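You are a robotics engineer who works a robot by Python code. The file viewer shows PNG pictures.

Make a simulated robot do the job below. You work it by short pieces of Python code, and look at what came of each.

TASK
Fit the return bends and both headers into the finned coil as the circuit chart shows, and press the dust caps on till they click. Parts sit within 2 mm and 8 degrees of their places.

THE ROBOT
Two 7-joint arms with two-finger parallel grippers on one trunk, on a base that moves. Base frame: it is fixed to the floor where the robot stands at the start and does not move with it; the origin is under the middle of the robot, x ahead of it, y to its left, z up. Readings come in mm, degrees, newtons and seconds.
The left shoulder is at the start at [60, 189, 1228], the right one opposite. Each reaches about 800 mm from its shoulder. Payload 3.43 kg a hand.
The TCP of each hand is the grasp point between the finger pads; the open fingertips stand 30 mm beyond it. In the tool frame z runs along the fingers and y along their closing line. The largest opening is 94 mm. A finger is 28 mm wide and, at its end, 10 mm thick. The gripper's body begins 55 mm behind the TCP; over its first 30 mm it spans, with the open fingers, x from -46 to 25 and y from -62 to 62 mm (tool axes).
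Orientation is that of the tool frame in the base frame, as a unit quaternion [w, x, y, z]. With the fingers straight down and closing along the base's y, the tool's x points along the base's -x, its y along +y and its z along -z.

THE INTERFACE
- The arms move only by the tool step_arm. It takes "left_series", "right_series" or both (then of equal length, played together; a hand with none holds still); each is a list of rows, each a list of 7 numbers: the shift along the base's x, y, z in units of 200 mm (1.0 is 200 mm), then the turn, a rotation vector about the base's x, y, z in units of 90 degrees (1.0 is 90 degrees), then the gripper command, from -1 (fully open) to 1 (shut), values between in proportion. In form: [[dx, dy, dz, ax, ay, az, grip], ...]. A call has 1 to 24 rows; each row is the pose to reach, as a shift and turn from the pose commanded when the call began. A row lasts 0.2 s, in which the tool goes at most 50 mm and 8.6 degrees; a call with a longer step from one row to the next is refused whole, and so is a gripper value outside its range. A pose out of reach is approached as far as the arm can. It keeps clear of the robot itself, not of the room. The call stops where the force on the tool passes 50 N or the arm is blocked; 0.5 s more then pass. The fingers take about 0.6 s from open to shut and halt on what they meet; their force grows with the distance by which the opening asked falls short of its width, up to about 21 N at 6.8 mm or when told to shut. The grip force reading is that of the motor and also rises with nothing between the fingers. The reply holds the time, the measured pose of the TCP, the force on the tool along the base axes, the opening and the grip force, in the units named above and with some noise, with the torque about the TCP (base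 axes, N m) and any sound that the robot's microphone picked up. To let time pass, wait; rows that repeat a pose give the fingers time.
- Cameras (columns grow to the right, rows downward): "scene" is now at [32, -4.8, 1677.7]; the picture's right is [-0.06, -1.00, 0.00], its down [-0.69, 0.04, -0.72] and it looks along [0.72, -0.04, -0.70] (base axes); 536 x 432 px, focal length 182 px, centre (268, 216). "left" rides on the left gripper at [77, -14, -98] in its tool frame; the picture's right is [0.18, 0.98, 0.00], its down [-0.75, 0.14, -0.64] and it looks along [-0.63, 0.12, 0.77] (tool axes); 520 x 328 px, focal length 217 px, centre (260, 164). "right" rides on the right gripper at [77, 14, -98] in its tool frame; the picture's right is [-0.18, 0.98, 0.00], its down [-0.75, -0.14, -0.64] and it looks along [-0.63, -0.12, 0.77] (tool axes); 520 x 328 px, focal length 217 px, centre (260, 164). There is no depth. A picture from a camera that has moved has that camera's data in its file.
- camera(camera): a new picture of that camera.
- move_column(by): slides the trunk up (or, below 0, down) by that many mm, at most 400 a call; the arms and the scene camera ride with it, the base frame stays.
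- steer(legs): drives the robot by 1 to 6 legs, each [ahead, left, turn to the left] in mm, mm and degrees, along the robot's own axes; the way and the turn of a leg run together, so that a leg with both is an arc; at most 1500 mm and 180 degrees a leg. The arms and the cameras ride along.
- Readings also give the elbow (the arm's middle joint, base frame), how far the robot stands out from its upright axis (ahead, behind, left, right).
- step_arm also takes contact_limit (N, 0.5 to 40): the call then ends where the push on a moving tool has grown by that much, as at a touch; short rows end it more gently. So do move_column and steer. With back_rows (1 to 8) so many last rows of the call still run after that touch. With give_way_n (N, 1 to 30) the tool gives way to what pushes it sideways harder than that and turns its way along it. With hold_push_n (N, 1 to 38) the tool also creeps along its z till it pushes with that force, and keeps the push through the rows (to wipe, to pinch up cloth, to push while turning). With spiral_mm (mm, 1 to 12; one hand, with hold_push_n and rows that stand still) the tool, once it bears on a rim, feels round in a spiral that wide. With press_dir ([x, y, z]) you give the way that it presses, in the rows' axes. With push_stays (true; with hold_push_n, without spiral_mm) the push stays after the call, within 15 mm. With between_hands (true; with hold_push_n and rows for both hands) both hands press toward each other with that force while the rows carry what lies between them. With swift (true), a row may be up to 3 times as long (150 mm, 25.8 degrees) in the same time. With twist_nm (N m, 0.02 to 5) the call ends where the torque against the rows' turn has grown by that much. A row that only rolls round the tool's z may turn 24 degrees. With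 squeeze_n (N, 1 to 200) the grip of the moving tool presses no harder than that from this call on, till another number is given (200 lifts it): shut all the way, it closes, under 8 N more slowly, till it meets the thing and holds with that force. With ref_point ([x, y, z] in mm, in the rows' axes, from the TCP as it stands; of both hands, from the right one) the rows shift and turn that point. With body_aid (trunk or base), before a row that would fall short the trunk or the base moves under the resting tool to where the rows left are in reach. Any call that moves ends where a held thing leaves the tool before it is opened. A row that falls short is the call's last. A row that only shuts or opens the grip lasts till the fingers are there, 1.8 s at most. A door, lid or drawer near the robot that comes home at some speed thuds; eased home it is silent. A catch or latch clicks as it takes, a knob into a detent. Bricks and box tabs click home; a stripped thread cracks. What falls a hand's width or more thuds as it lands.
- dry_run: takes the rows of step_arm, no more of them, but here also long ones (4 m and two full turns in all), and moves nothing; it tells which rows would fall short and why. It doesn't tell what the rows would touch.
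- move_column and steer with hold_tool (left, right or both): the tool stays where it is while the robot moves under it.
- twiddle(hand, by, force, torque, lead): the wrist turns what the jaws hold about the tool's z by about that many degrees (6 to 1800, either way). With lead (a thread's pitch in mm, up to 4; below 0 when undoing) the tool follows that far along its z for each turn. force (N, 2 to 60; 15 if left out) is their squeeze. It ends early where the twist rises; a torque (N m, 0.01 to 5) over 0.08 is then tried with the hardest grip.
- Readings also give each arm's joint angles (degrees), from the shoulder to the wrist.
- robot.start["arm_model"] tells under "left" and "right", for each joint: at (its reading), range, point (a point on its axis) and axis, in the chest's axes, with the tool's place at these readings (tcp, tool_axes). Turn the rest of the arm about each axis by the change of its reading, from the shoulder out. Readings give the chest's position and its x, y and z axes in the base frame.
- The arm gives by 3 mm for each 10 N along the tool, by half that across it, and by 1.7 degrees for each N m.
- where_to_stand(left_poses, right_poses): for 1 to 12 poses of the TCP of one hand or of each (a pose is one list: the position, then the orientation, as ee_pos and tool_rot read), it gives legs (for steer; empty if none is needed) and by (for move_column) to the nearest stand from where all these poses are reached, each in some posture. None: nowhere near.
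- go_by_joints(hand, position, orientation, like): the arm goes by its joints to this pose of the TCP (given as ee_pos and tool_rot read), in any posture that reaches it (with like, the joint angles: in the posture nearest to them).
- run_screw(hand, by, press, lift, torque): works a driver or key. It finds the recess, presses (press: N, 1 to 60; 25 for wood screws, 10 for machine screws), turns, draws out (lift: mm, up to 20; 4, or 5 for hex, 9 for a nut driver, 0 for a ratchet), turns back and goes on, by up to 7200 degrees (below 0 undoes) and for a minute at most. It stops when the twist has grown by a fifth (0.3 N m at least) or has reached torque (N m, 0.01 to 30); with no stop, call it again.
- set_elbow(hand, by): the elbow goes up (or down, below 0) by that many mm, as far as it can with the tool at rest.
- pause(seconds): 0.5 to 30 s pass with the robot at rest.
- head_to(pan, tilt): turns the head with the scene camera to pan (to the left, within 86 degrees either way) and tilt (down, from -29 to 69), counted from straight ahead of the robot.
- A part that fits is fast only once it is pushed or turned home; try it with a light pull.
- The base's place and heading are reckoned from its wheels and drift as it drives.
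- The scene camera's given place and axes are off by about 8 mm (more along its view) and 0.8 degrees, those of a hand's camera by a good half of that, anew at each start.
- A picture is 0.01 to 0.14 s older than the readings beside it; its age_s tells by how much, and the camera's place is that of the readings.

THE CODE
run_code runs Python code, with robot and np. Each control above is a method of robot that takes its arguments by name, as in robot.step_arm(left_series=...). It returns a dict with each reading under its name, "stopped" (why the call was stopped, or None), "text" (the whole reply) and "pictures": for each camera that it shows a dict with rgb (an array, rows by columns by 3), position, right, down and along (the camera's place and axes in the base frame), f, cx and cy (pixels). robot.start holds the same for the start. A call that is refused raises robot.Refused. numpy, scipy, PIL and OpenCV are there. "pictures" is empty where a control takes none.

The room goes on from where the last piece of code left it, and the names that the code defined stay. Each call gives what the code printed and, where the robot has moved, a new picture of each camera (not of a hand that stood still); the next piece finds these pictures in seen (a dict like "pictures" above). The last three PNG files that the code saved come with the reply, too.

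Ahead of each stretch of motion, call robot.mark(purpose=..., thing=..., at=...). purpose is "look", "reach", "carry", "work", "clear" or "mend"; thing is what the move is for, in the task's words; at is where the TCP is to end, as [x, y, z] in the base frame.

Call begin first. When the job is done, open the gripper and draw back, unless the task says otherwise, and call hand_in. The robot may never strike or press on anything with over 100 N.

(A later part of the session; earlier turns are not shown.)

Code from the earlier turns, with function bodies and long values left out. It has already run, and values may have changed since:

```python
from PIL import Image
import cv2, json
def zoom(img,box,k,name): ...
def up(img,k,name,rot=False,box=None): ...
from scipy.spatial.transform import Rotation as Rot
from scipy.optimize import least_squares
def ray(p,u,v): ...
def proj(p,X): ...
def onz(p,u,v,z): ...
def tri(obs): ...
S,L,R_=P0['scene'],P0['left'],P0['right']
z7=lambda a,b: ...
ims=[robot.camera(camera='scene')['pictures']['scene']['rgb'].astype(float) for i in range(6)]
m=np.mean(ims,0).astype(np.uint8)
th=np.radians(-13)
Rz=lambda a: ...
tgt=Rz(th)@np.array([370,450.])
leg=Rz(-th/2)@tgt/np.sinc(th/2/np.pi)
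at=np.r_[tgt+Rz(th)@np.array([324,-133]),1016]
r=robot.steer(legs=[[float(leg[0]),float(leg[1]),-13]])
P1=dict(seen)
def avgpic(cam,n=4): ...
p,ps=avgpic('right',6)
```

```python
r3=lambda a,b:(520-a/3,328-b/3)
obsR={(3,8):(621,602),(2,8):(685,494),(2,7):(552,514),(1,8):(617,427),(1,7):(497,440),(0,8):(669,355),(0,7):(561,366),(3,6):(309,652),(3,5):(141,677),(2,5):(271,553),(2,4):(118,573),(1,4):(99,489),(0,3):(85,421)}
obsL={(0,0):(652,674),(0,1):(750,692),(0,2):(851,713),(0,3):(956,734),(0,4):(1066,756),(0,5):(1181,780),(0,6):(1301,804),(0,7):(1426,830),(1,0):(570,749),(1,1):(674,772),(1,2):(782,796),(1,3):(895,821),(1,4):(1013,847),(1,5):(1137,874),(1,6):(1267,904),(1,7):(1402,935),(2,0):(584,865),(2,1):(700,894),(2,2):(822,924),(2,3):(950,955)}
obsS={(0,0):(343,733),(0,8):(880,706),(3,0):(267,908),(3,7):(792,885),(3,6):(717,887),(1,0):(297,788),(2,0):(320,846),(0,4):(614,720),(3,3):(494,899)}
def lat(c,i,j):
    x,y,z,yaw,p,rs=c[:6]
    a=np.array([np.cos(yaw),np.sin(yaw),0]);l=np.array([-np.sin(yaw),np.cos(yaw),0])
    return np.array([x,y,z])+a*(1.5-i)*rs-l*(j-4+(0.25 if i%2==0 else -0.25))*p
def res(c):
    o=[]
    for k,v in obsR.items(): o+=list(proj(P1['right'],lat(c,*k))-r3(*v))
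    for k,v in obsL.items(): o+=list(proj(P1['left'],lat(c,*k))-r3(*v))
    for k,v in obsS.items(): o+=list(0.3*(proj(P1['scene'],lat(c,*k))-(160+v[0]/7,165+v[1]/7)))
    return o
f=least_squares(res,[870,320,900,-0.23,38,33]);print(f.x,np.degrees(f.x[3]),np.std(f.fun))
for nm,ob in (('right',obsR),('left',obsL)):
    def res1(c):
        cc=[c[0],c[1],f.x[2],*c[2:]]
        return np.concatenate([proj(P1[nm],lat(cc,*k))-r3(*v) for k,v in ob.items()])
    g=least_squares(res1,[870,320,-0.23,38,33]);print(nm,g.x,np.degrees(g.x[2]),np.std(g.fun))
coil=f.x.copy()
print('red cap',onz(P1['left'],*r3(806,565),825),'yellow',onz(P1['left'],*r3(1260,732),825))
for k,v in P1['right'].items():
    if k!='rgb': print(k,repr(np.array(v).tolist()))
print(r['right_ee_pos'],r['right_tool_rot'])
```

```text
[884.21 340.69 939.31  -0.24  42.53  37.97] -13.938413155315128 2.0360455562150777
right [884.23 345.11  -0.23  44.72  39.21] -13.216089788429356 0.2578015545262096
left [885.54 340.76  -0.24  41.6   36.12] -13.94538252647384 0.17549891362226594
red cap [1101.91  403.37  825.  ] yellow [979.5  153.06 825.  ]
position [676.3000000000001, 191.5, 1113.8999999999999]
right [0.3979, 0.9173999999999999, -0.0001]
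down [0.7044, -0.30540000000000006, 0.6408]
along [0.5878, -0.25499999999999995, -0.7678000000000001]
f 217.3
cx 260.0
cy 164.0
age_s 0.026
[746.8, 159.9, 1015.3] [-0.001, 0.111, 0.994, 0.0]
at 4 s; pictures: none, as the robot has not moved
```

```python
YAW=np.radians(-13.5)
RB=Rot.from_rotvec([0,0,YAW]).as_matrix()
toB=lambda X:np.asarray(X)@RB
frB=lambda X:np.asarray(X)@RB.T
S1,L1,R1=P1['scene'],P1['left'],P1['right']
s7=lambda a,b:(160+a/7,165+b/7)
def tb(obs):
    X,e=tri(obs);return toB(X),e
print('chart red dot',tb([(S1,*s7(767,408)),(L1,*r3(1335,331))]))
print('chart hole 3,7',tb([(S1,*s7(755,335)),(L1,*r3(1436,181))]))
print('chart 0,8 (start/now)',tb([(S1,*s7(877,180)),(S,160+1128/14,122+400/14)]))
print('chart TR',tb([(S1,*s7(977,30)),(S,160+1235/14,122+185/14)]))
print('chart BR',tb([(S1,*s7(925,430)),(S,160+1283/14,122+878/14)]))
print('post foot R',tb([(S1,*s7(835,578)),(L1,*r3(1230,580)),(R1,*r3(664,322))]))
print('sheet BL',tb([(L1,*r3(1382,637)),(R1,*r3(785,332))]))
print('rack BL',tb([(L1,*r3(1479,689)),(R1,*r3(857,343))]))
print('rack FL',tb([(S1,*s7(1102,1055)),(R1,*r3(1046,832))]))
for z in (815,835):
    print('edge',z,toB(onz(R1,*r3(1090,900),z)),toB(onz(R1,*r3(1560,795),z)))
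for n,(a,b,z) in {'b1':(1150,712,860),'b2':(1310,683,860),'r2b1':(1090,595,860),'r2b4':(1520,530,860),'r3b3':(1305,467,860),'tall2':(1275,365,890),'hdr thin R':(1440,278,910),'hdr thick R':(1385,225,915),'hdr thick L':(955,268,915)}.items():
    print(n,toB(onz(R1,*r3(a,b),z)))
print('coil',toB(coil[:3]),'chest',toB(r['chest position']),'caps',toB([1101.9,403.4,825]),toB([979.5,153,825]))
print('hands',toB(r['left_ee_pos']),toB(r['right_ee_pos']))
```

```text
chart red dot (array([1026.38,  418.92, 1015.2 ]), [array([0.1, 0.1]), array([0.1, 0.6])])
chart hole 3,7 (array([1026.76,  426.23, 1084.42]), [array([0.3, 0.5]), array([1. , 2.4])])
chart 0,8 (start/now) (array([1039.97,  351.61, 1203.47]), [array([-0.1,  0.2]), array([ 0.1, -0.2])])
chart TR (array([1051.82,  299.31, 1295.61]), [array([-0.4,  1.1]), array([ 0.3, -0.8])])
chart BR (array([1044.65,  299.23,  964.71]), [array([-0.2,  0.4]), array([ 0.2, -0.3])])
post foot R (array([1026.13,  361.88,  818.46]), [array([-0. , -0.9]), array([-2.1, -0.4]), array([ 1.1, -2.6])])
sheet BL (array([1006.77,  272.76,  814.5 ]), [array([-1.8,  1.4]), array([ 0.7, -1.8])])
rack BL (array([982.04, 224.83, 814.27]), [array([-3.2,  2.1]), array([ 1.2, -2.7])])
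rack FL (array([656.06, 226.38, 816.32]), [array([ 0.3, -0.5]), array([ 1. , -1.9])])
edge 815 [632.25 217.2  815.  ] [633.36  -0.28 815.  ]
edge 835 [630.96 225.69 835.  ] [631.99  22.76 835.  ]
b1 [684.6  182.81 860.  ]
b2 [684.41 112.19 860.  ]
r2b1 [738.39 181.   860.  ]
r2b4 [736.2  -41.02 860.  ]
r3b3 [790.9   33.51 860.  ]
tall2 [838.33  36.06 890.  ]
hdr thin R [870.63 -77.15 910.  ]
hdr thick R [920.16 -80.71 915.  ]
hdr thick L [919.68 191.29 915.  ]
coil [780.25 537.7  939.31] chest [ 366.2   459.28 1226.6 ] caps [977.28 649.49 825.  ] [916.72 377.43 825.  ]
hands [ 810.06  635.36 1098.5 ] [ 688.84  329.82 1015.3 ]
at 4 s; pictures: none, as the robot has not moved
```

```python
LOG=[]
ST={'r':r}
def rec(r,tag=''):
    ST['r']=r;LOG.append((tag,r));return r
def q2R(q): return Rot.from_quat([q[1],q[2],q[3],q[0]])
DOWN=Rot.from_matrix(np.diag([-1.,1,-1]))
def Rpsi(psi): return Rot.from_rotvec([0,0,YAW+np.radians(psi)])*DOWN
def pose(h='right',r=None):
    r=r or ST['r'];return np.array(r[h+'_ee_pos'],float),q2R(r[h+'_tool_rot'])
def gcmd(gap): return float(np.clip(1-2*gap/94,-1,1))
def brief(r,h='right'):
    p,R=pose(h,r);M=RB.T@R.as_matrix()
    psi=np.degrees(np.arctan2(-M[1,0],-M[0,0]))
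    snd=[l for l in r['text'].split('\n') if any(w in l.lower() for w in ('sound','click','thud','stop','short','heard','mean','touch'))]
    print(f"t{r['t']} {h} B{toB(p)} psi {psi:.2f} tilt {np.degrees(M[:2,2])} F{toB(r[h+'_ft_force'])} T{toB(r[h+'_ft_torque'])} gap {r[h+'_finger_gap']} gf {r[h+'_grasp_force']} stop {r['stopped']}",*snd)
def plan(p0,R0,g0,wps,R1=None,gap=None,n=None,vmax=42,wmax=7.8,rspan=(0,1),gspan=(0,1),blend=35):
    """wps: points in the bench frame; corners are rounded, the pace eases in and out"""
    pts=[np.array(p0,float)]+[frB(np.array(w,float)) for w in wps]
    dense=[pts[0]]
    for i in range(1,len(pts)-1):
        a,b,c=pts[i-1:i+2];la,lc=np.linalg.norm(a-b),np.linalg.norm(c-b)
        if la<1e-6 or lc<1e-6: dense.append(b);continue
        bl=blend[i-1] if hasattr(blend,'__len__') else blend
        A=b+(a-b)/la*min(bl,la*0.5);C=b+(c-b)/lc*min(bl,lc*0.5)
        for t in np.linspace(0,1,15): dense.append((1-t)**2*A+2*t*(1-t)*b+t*t*C)
    dense.append(pts[-1]);dense=np.array(dense)
    sl=np.r_[0,np.cumsum(np.linalg.norm(np.diff(dense,axis=0),axis=1))];Ltot=sl[-1]
    rv=(R1*R0.inv()).as_rotvec() if R1 is not None else np.zeros(3)
    def prof(t,a=0.22):
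        t=np.clip(t,0,1);v=1/(1-a)
        return np.where(t<a,v*t*t/(2*a),np.where(t>1-a,1-v*(1-t)**2/(2*a),v*(t-a/2)))
    ang=np.degrees(np.linalg.norm(rv))
    if n is None: n=int(max(2,np.ceil(max(Ltot/vmax/0.78,ang/wmax/0.78/(rspan[1]-rspan[0]),1.5+np.sqrt(Ltot)/3))))
    rows=[]
    for k in range(1,n+1):
        t=k/n;sv=float(prof(t))*Ltot
        p=np.array([np.interp(sv,sl,dense[:,i]) for i in range(3)]) if Ltot>0 else pts[0]
        fr=float(prof((t-rspan[0])/(rspan[1]-rspan[0])))
        fg=float(np.clip((t-gspan[0])/(gspan[1]-gspan[0]),0,1))
        g=g0 if gap is None else g0+(gcmd(gap)-g0)*fg
        rows.append([*((p-pts[0])/200),*(rv*fr/(np.pi/2)),g])
    return [[float(x) for x in row] for row in rows]
GR={'left':-1.,'right':-1.}
robot.mark(purpose='reach',thing='return bends and finned coil',at=frB([754,345,1105]).tolist())
r=rec(robot.steer(legs=[[65,15,0]]));print(r['stopped'],r['robot x, y, heading'],r['stands out'])
r=rec(robot.move_column(by=90));brief(r);brief(r,'left')
print(toB(r['chest position']))
```

```text
None [527.9, 360.6, -12.7] [495.0, 250.0, 264.0, 266.0]
t7.0 right B[ 756.07  344.93 1105.6 ] psi 0.76 tilt [-0.23 -0.03] F[-0.61 -0.04 -0.2 ] T[-0.01  0.01  0.  ] gap 94.0 gf 0.0 stop None
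t7.0 left B[ 876.69  650.84 1187.8 ] psi 0.64 tilt [-0.13  0.1 ] F[ 0.1   0.44 -0.7 ] T[-0.01  0.03  0.  ] gap 93.8 gf 0.1 stop None
[ 431.84  475.86 1316.4 ]
at 7 s; pictures: scene, right, left
```

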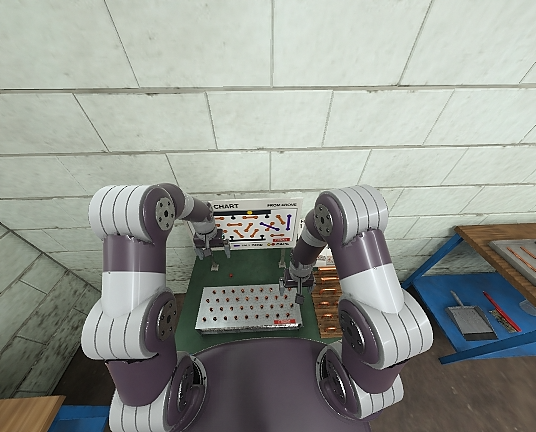

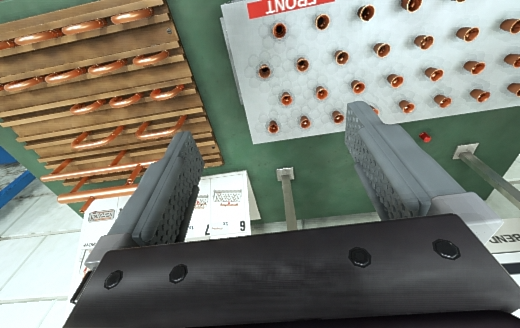

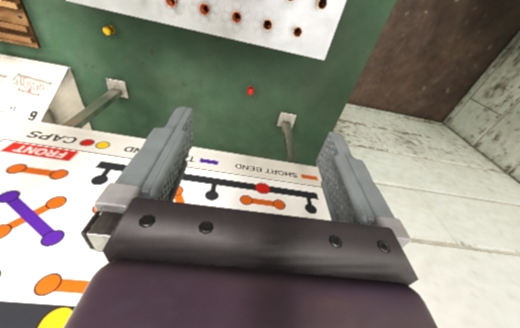

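```python
VIEWS={}
def view(name,cam='right',n=4):
    p,_=avgpic(cam,n);p['cam']=cam
    if cam!='scene': p['tcp'],p['Rt']=pose(cam); p['gap']=ST['r'][cam+'_finger_gap']
    VIEWS[name]=p;return p
view('A');view('AL','left');view('AS','scene')
CMD={h:list(pose(h)) for h in('left','right')}
def go(wps,psi=None,gap=None,h='right',R=None,hold=0,tag='',show=True,kw={},**k):
    p0,R0=CMD[h]
    R1=R if R is not None else (Rpsi(psi) if psi is not None else R0)
    rows=plan(p0,R0,GR[h],wps,R1,gap,**k);rows+= [rows[-1]]*hold
    r=rec(robot.step_arm(**{h+'_series':rows},**kw),tag)
    GR[h]=rows[-1][6]
    CMD[h]=[frB(np.array(wps[-1],float)),R1] if not r['stopped'] else list(pose(h))
    if show: brief(r,h)
    return r
tR,tL=[790,30,1060],[700,930,1150]
rr=plan(*CMD['right'],-1,[tR],Rpsi(90),26,n=16)
rl=plan(*CMD['left'],-1,[tL],Rpsi(0),n=16)
print(robot.dry_run(left_series=rl,right_series=rr)['text'])
robot.mark(purpose='reach',thing='short return bend',at=frB(tR).tolist())
r=rec(robot.step_arm(left_series=rl,right_series=rr));brief(r);brief(r,'left')
CMD={'right':[frB(tR),Rpsi(90)],'left':[frB(tL),Rpsi(0)]};GR['right']=gcmd(26)
print(r['text'])
p=view('B');up(p['rgb'],3,'a.png',rot=True)
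up(VIEWS['A']['rgb'],3,'b.png',rot=True)
```

```text
every row is in reach
t11.3 right B[ 787.57   30.39 1061.  ] psi 89.94 tilt [-0.04  0.32] F[ 0.73  0.38 -0.6 ] T[0.   0.03 0.03] gap 25.9 gf 0.1 stop None
t11.3 left B[ 698.22  930.3  1151.2 ] psi 0.17 tilt [0.11 0.01] F[-0.06  1.53 -0.4 ] T[ 0.   -0.02 -0.01] gap 93.8 gf 0.0 stop None
t: 11.3
left_ee_pos: [896.1, 741.6, 1151.2]
left_tool_rot: [0.001, 0.116, 0.993, 0.0]
left_ft_force: [0.3, 1.5, -0.4]
left_ft_torque: [0.0, -0.02, -0.01]
left_finger_gap: 93.8
left_grasp_force: 0.0
left_joint angles: [50.9, 20.5, 14.9, 115.4, 0.1, 29.0, -51.5]
left_elbow: [768.3, 640.6, 1575.1]
right_ee_pos: [772.9, -154.3, 1061.0]
right_tool_rot: [0.002, -0.619, 0.786, 0.002]
right_ft_force: [0.8, 0.2, -0.6]
right_ft_torque: [0.01, 0.03, 0.03]
right_finger_gap: 25.9
right_grasp_force: 0.1
right_joint angles: [41.8, 36.9, 21.3, 97.7, 0.5, 24.3, -131.5]
right_elbow: [687.0, -36.9, 1498.3]
left joints allow a turn about the tool's z of: [120.0, -220.0]
right joints allow a turn about the tool's z of: [300.0, -40.0]
trunk travel left (down, up): [-890.0, 100.0]
robot x, y, heading: [527.6, 360.6, -12.7]
stands out: [407.0, 251.0, 513.0, 553.0]
chest position: [529.0, 362.3, 1316.9]
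chest axes: [[0.9752, -0.2212, -0.0011], [0.2212, 0.9752, 0.0001], [0.0011, -0.0003, 1.0]]
head pan, tilt: [-3.2, 44.0]
at 11 s; pictures: scene, right, left, a.png, b.png
```

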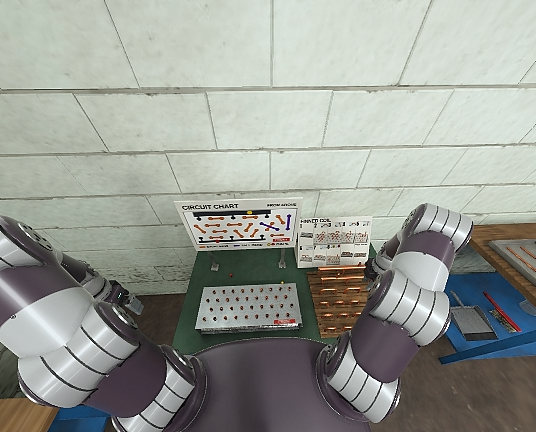

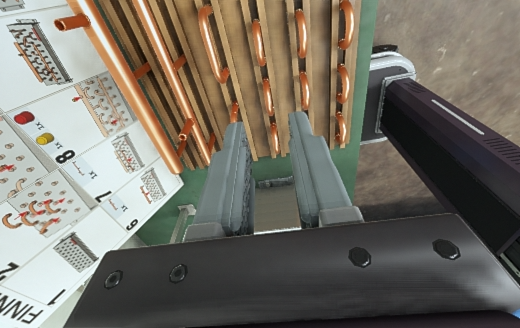

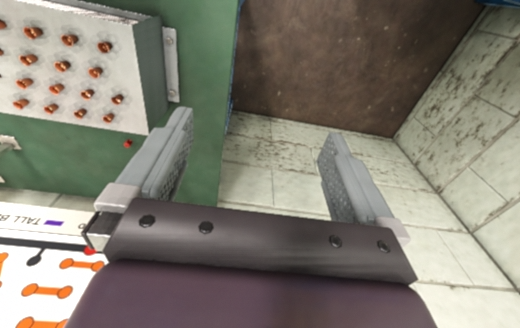

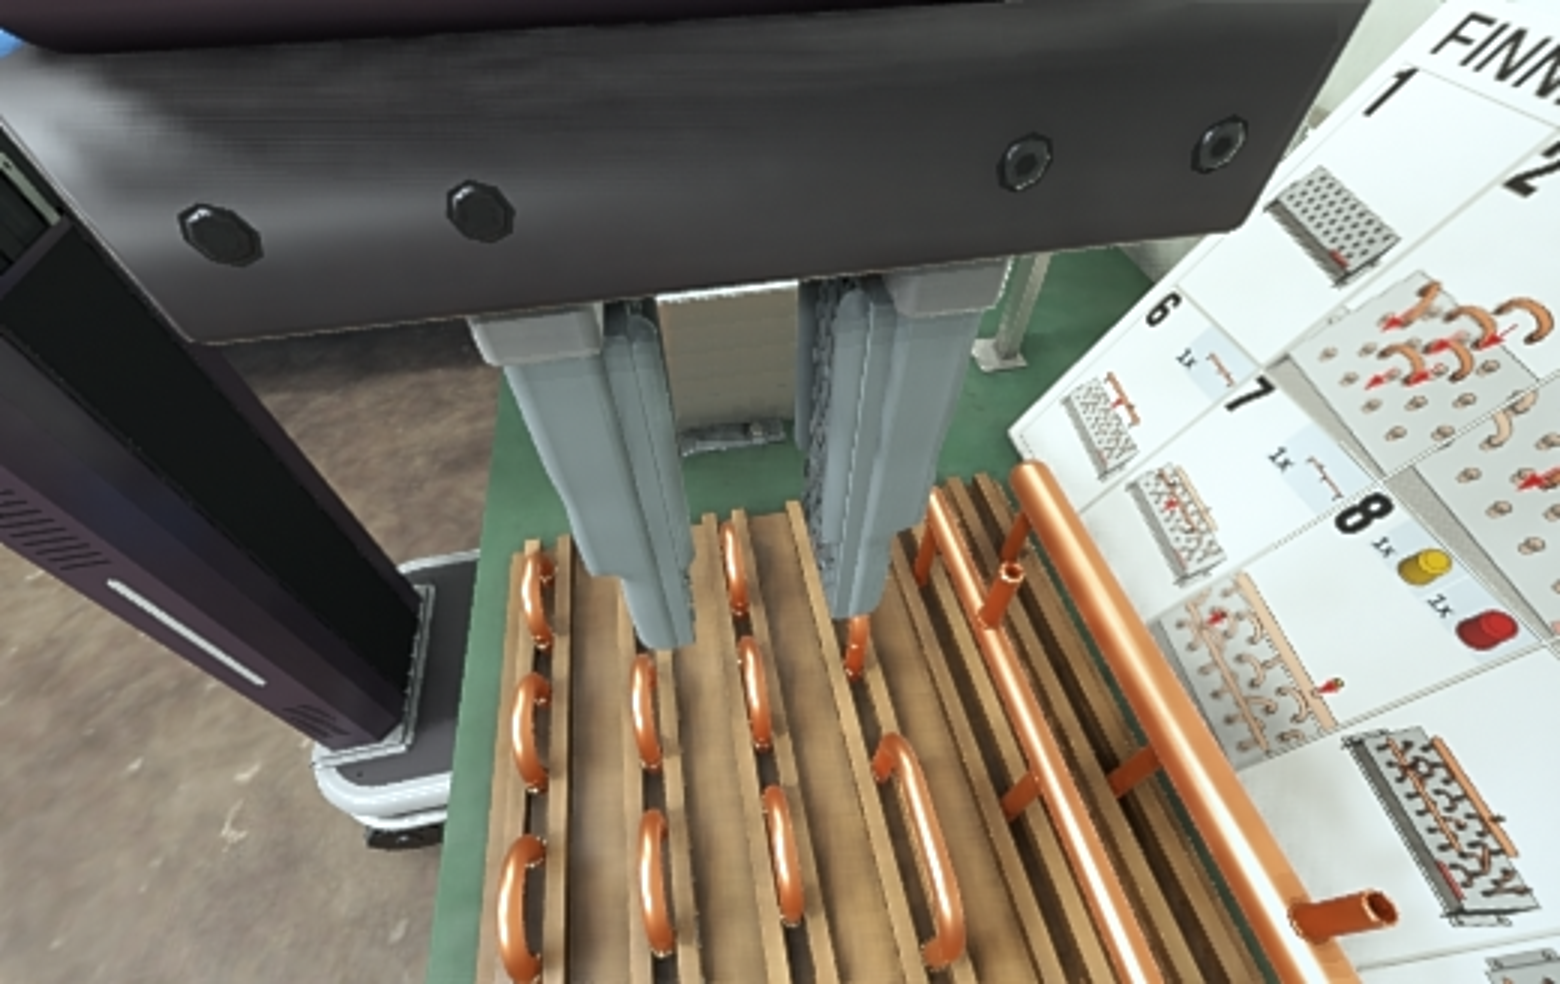

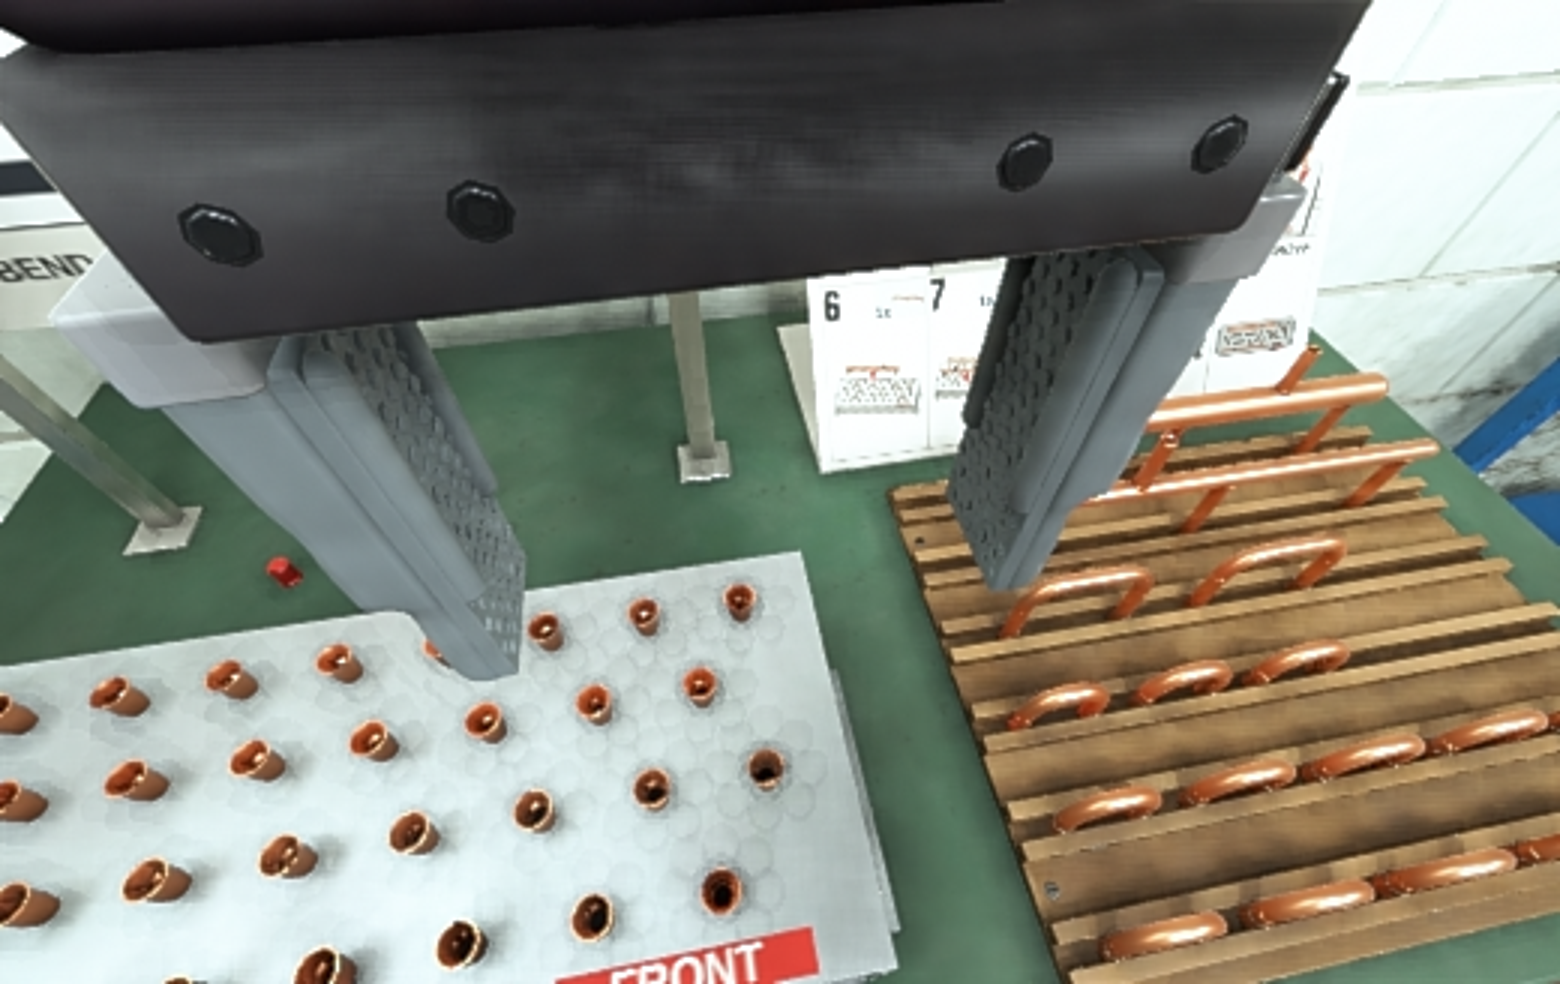

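```python
view('BS','scene',6);view('BL','left')
def rectify(p,O,ex,ey,W,H,res):
    gx,gy=np.meshgrid((np.arange(int(W/res))+.5)*res,(np.arange(int(H/res))+.5)*res)
    X=np.asarray(O,float)+gx[...,None]*np.asarray(ex,float)+gy[...,None]*np.asarray(ey,float)
    uv=proj(p,X).astype(np.float32)-0.5
    return cv2.remap(p['rgb'],uv[...,0],uv[...,1],cv2.INTER_CUBIC)
B=VIEWS['B'];BS=VIEWS['BS']
print(tb([(B,*r3(1008,432)),(VIEWS['A'],*r3(820,472))]))
print(tb([(B,*r3(1395,90)),(BS,303.5,227)]))
ex=frB([0,-1,0]);ey=frB([-0.2,0,-0.98])
Image.fromarray(rectify(B,frB([1065,280,1100]),ex,ey,420,300,0.28)).save('a.png')
zoom(BS['rgb'],(170,192,380,345),7,'b.png')
```

```text
(array([1009.95,  268.75,  813.71]), [array([-1.1,  0.8]), array([-0.3, -1.2])])
(array([1125.6 ,  245.8 , 1040.57]), [array([ 5.6, -2.6]), array([ 0.5, -1. ])])
at 11 s; pictures: a.png, b.png
```

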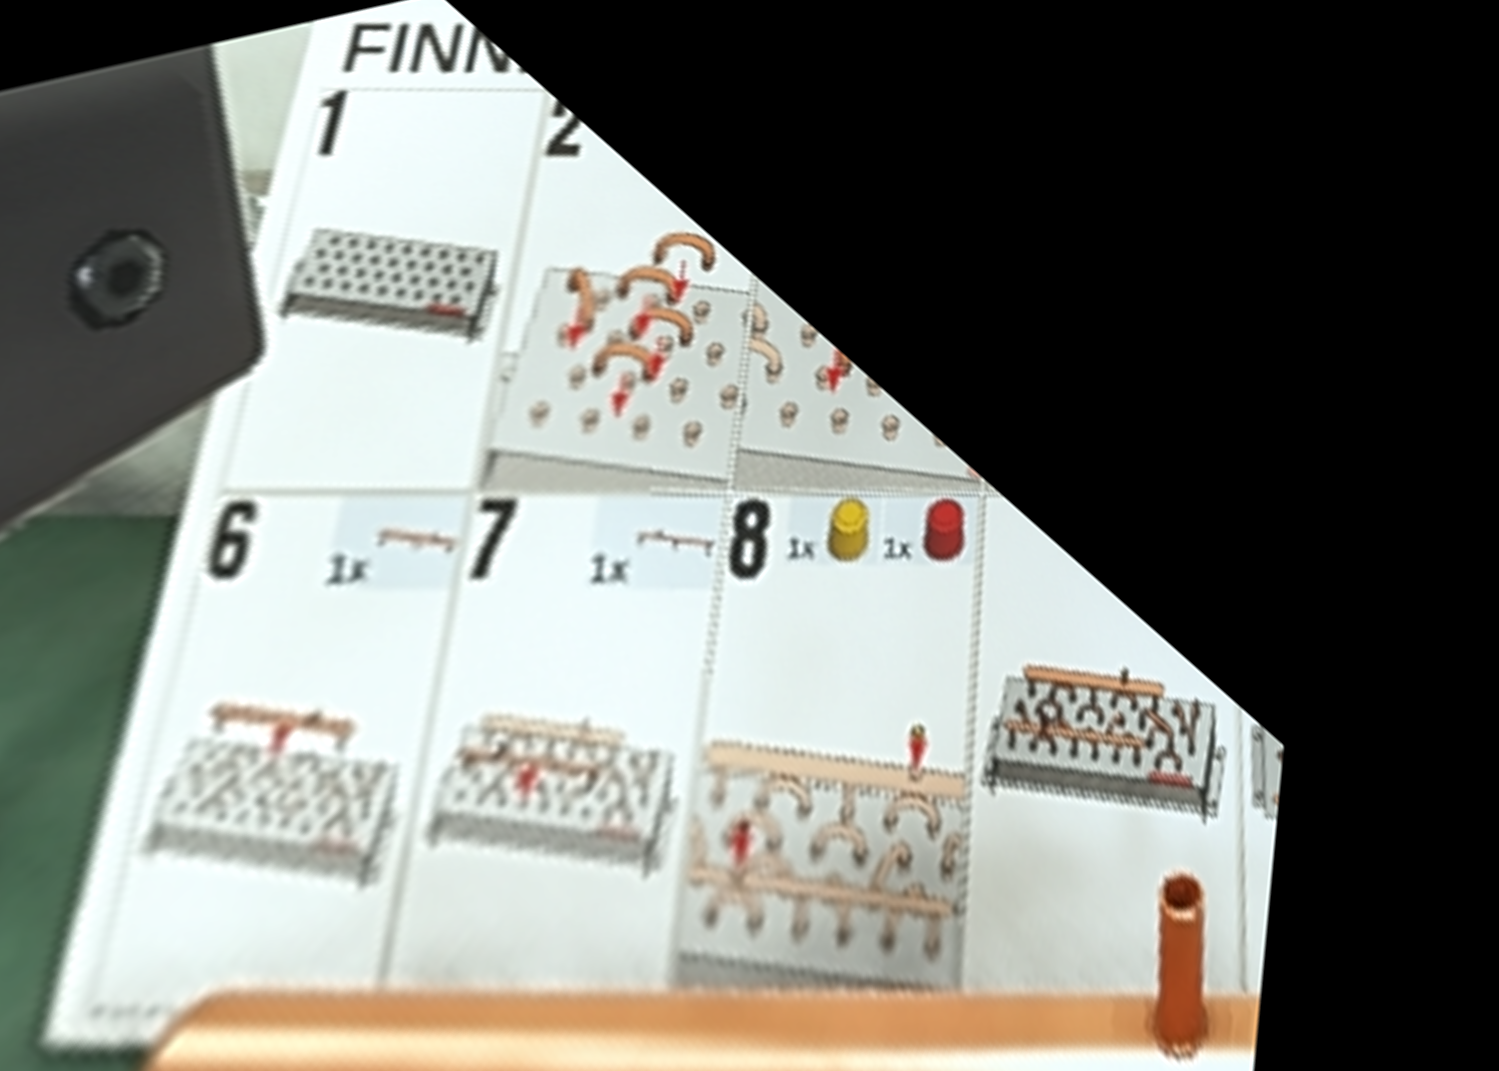

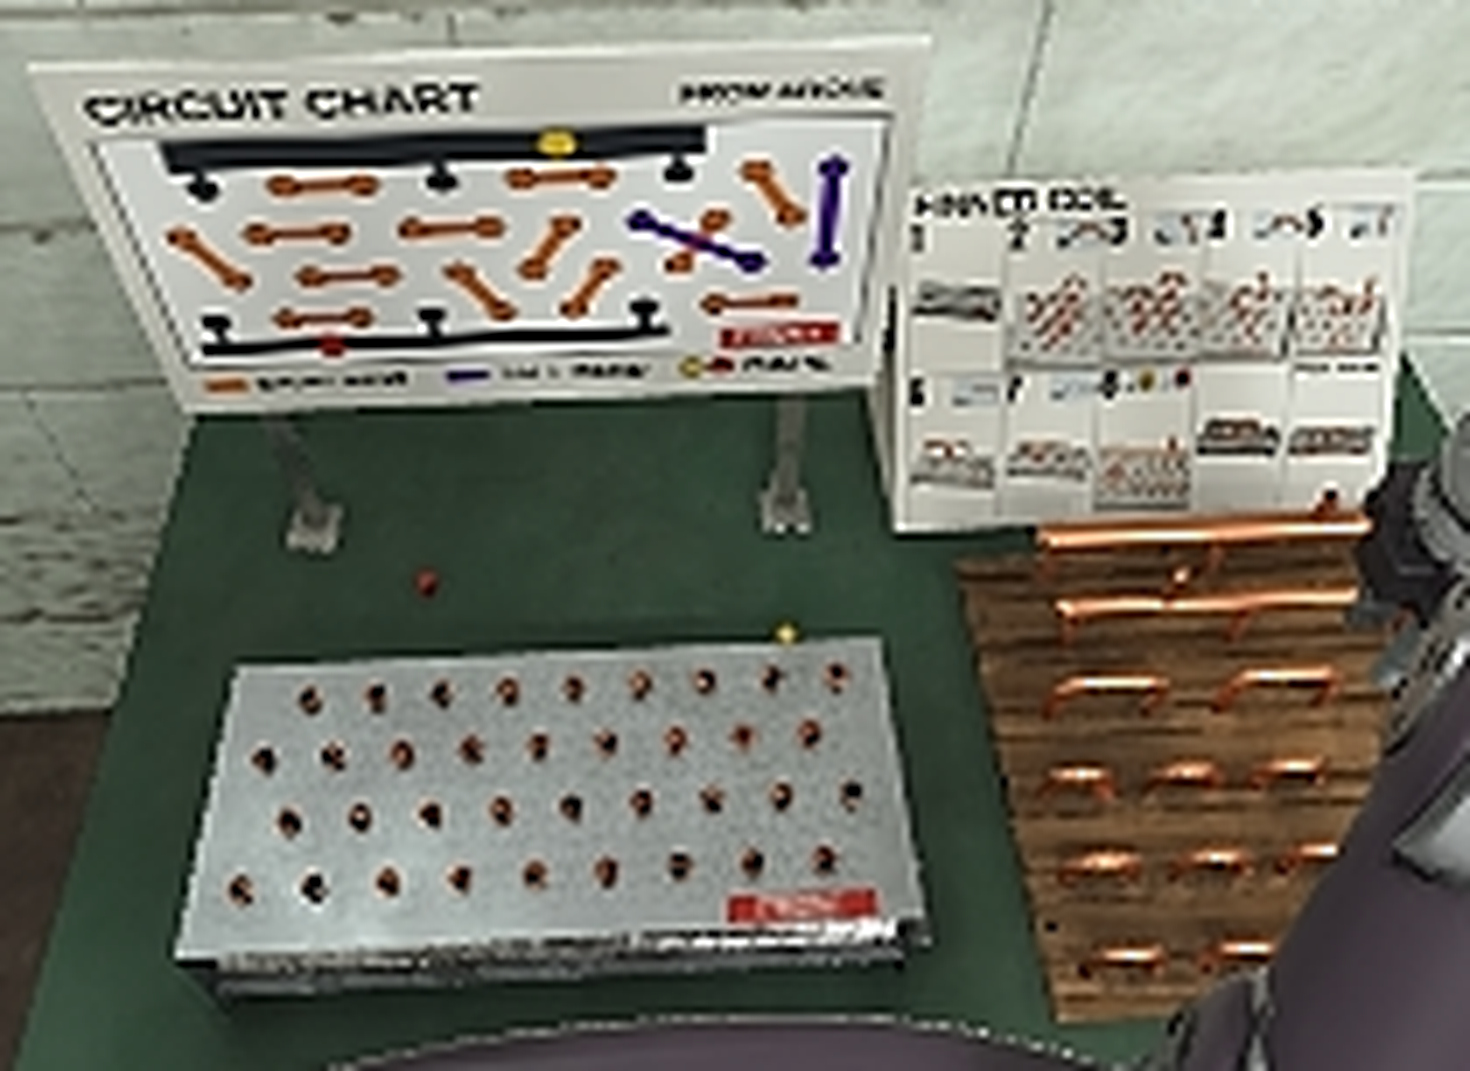

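```python
from PIL import ImageDraw
def crop(p,box,k,name=None,pts=None,grid=10,lines=None):
    """box in the turned picture's pixels (picture rotated by 180 deg)"""
    img=p['rgb'][::-1,::-1];x0,y0,x1,y1=box
    im=Image.fromarray(np.ascontiguousarray(img[y0:y1,x0:x1])).resize(((x1-x0)*k,(y1-y0)*k),Image.BICUBIC)
    d=ImageDraw.Draw(im);H,W=img.shape[:2]
    if grid:
        for x in range(-(-x0//grid)*grid,x1,grid): d.line([((x-x0)*k,0),((x-x0)*k,6)],fill=(255,255,0));d.text(((x-x0)*k+2,6),str(x),fill=(255,255,0))
        for y in range(-(-y0//grid)*grid,y1,grid): d.line([(0,(y-y0)*k),(6,(y-y0)*k)],fill=(255,255,0));d.text((8,(y-y0)*k-5),str(y),fill=(255,255,0))
    for col,P in (pts or []):
        for u,v in np.reshape(P,(-1,2)):
            a,b=(W-u-x0)*k,(H-v-y0)*k;d.ellipse([a-1.2,b-1.2,a+1.2,b+1.2],fill=col)
    if name: im.save(name)
    return im
A=VIEWS['A']
crop(A,(290,100,520,328),6,'a.png',grid=0);crop(B,(150,140,380,328),7,'b.png',grid=0);crop(P1['right'],(280,50,520,290),6,'c.png',grid=0)
```

```text
at 11 s; pictures: a.png, b.png, c.png
```

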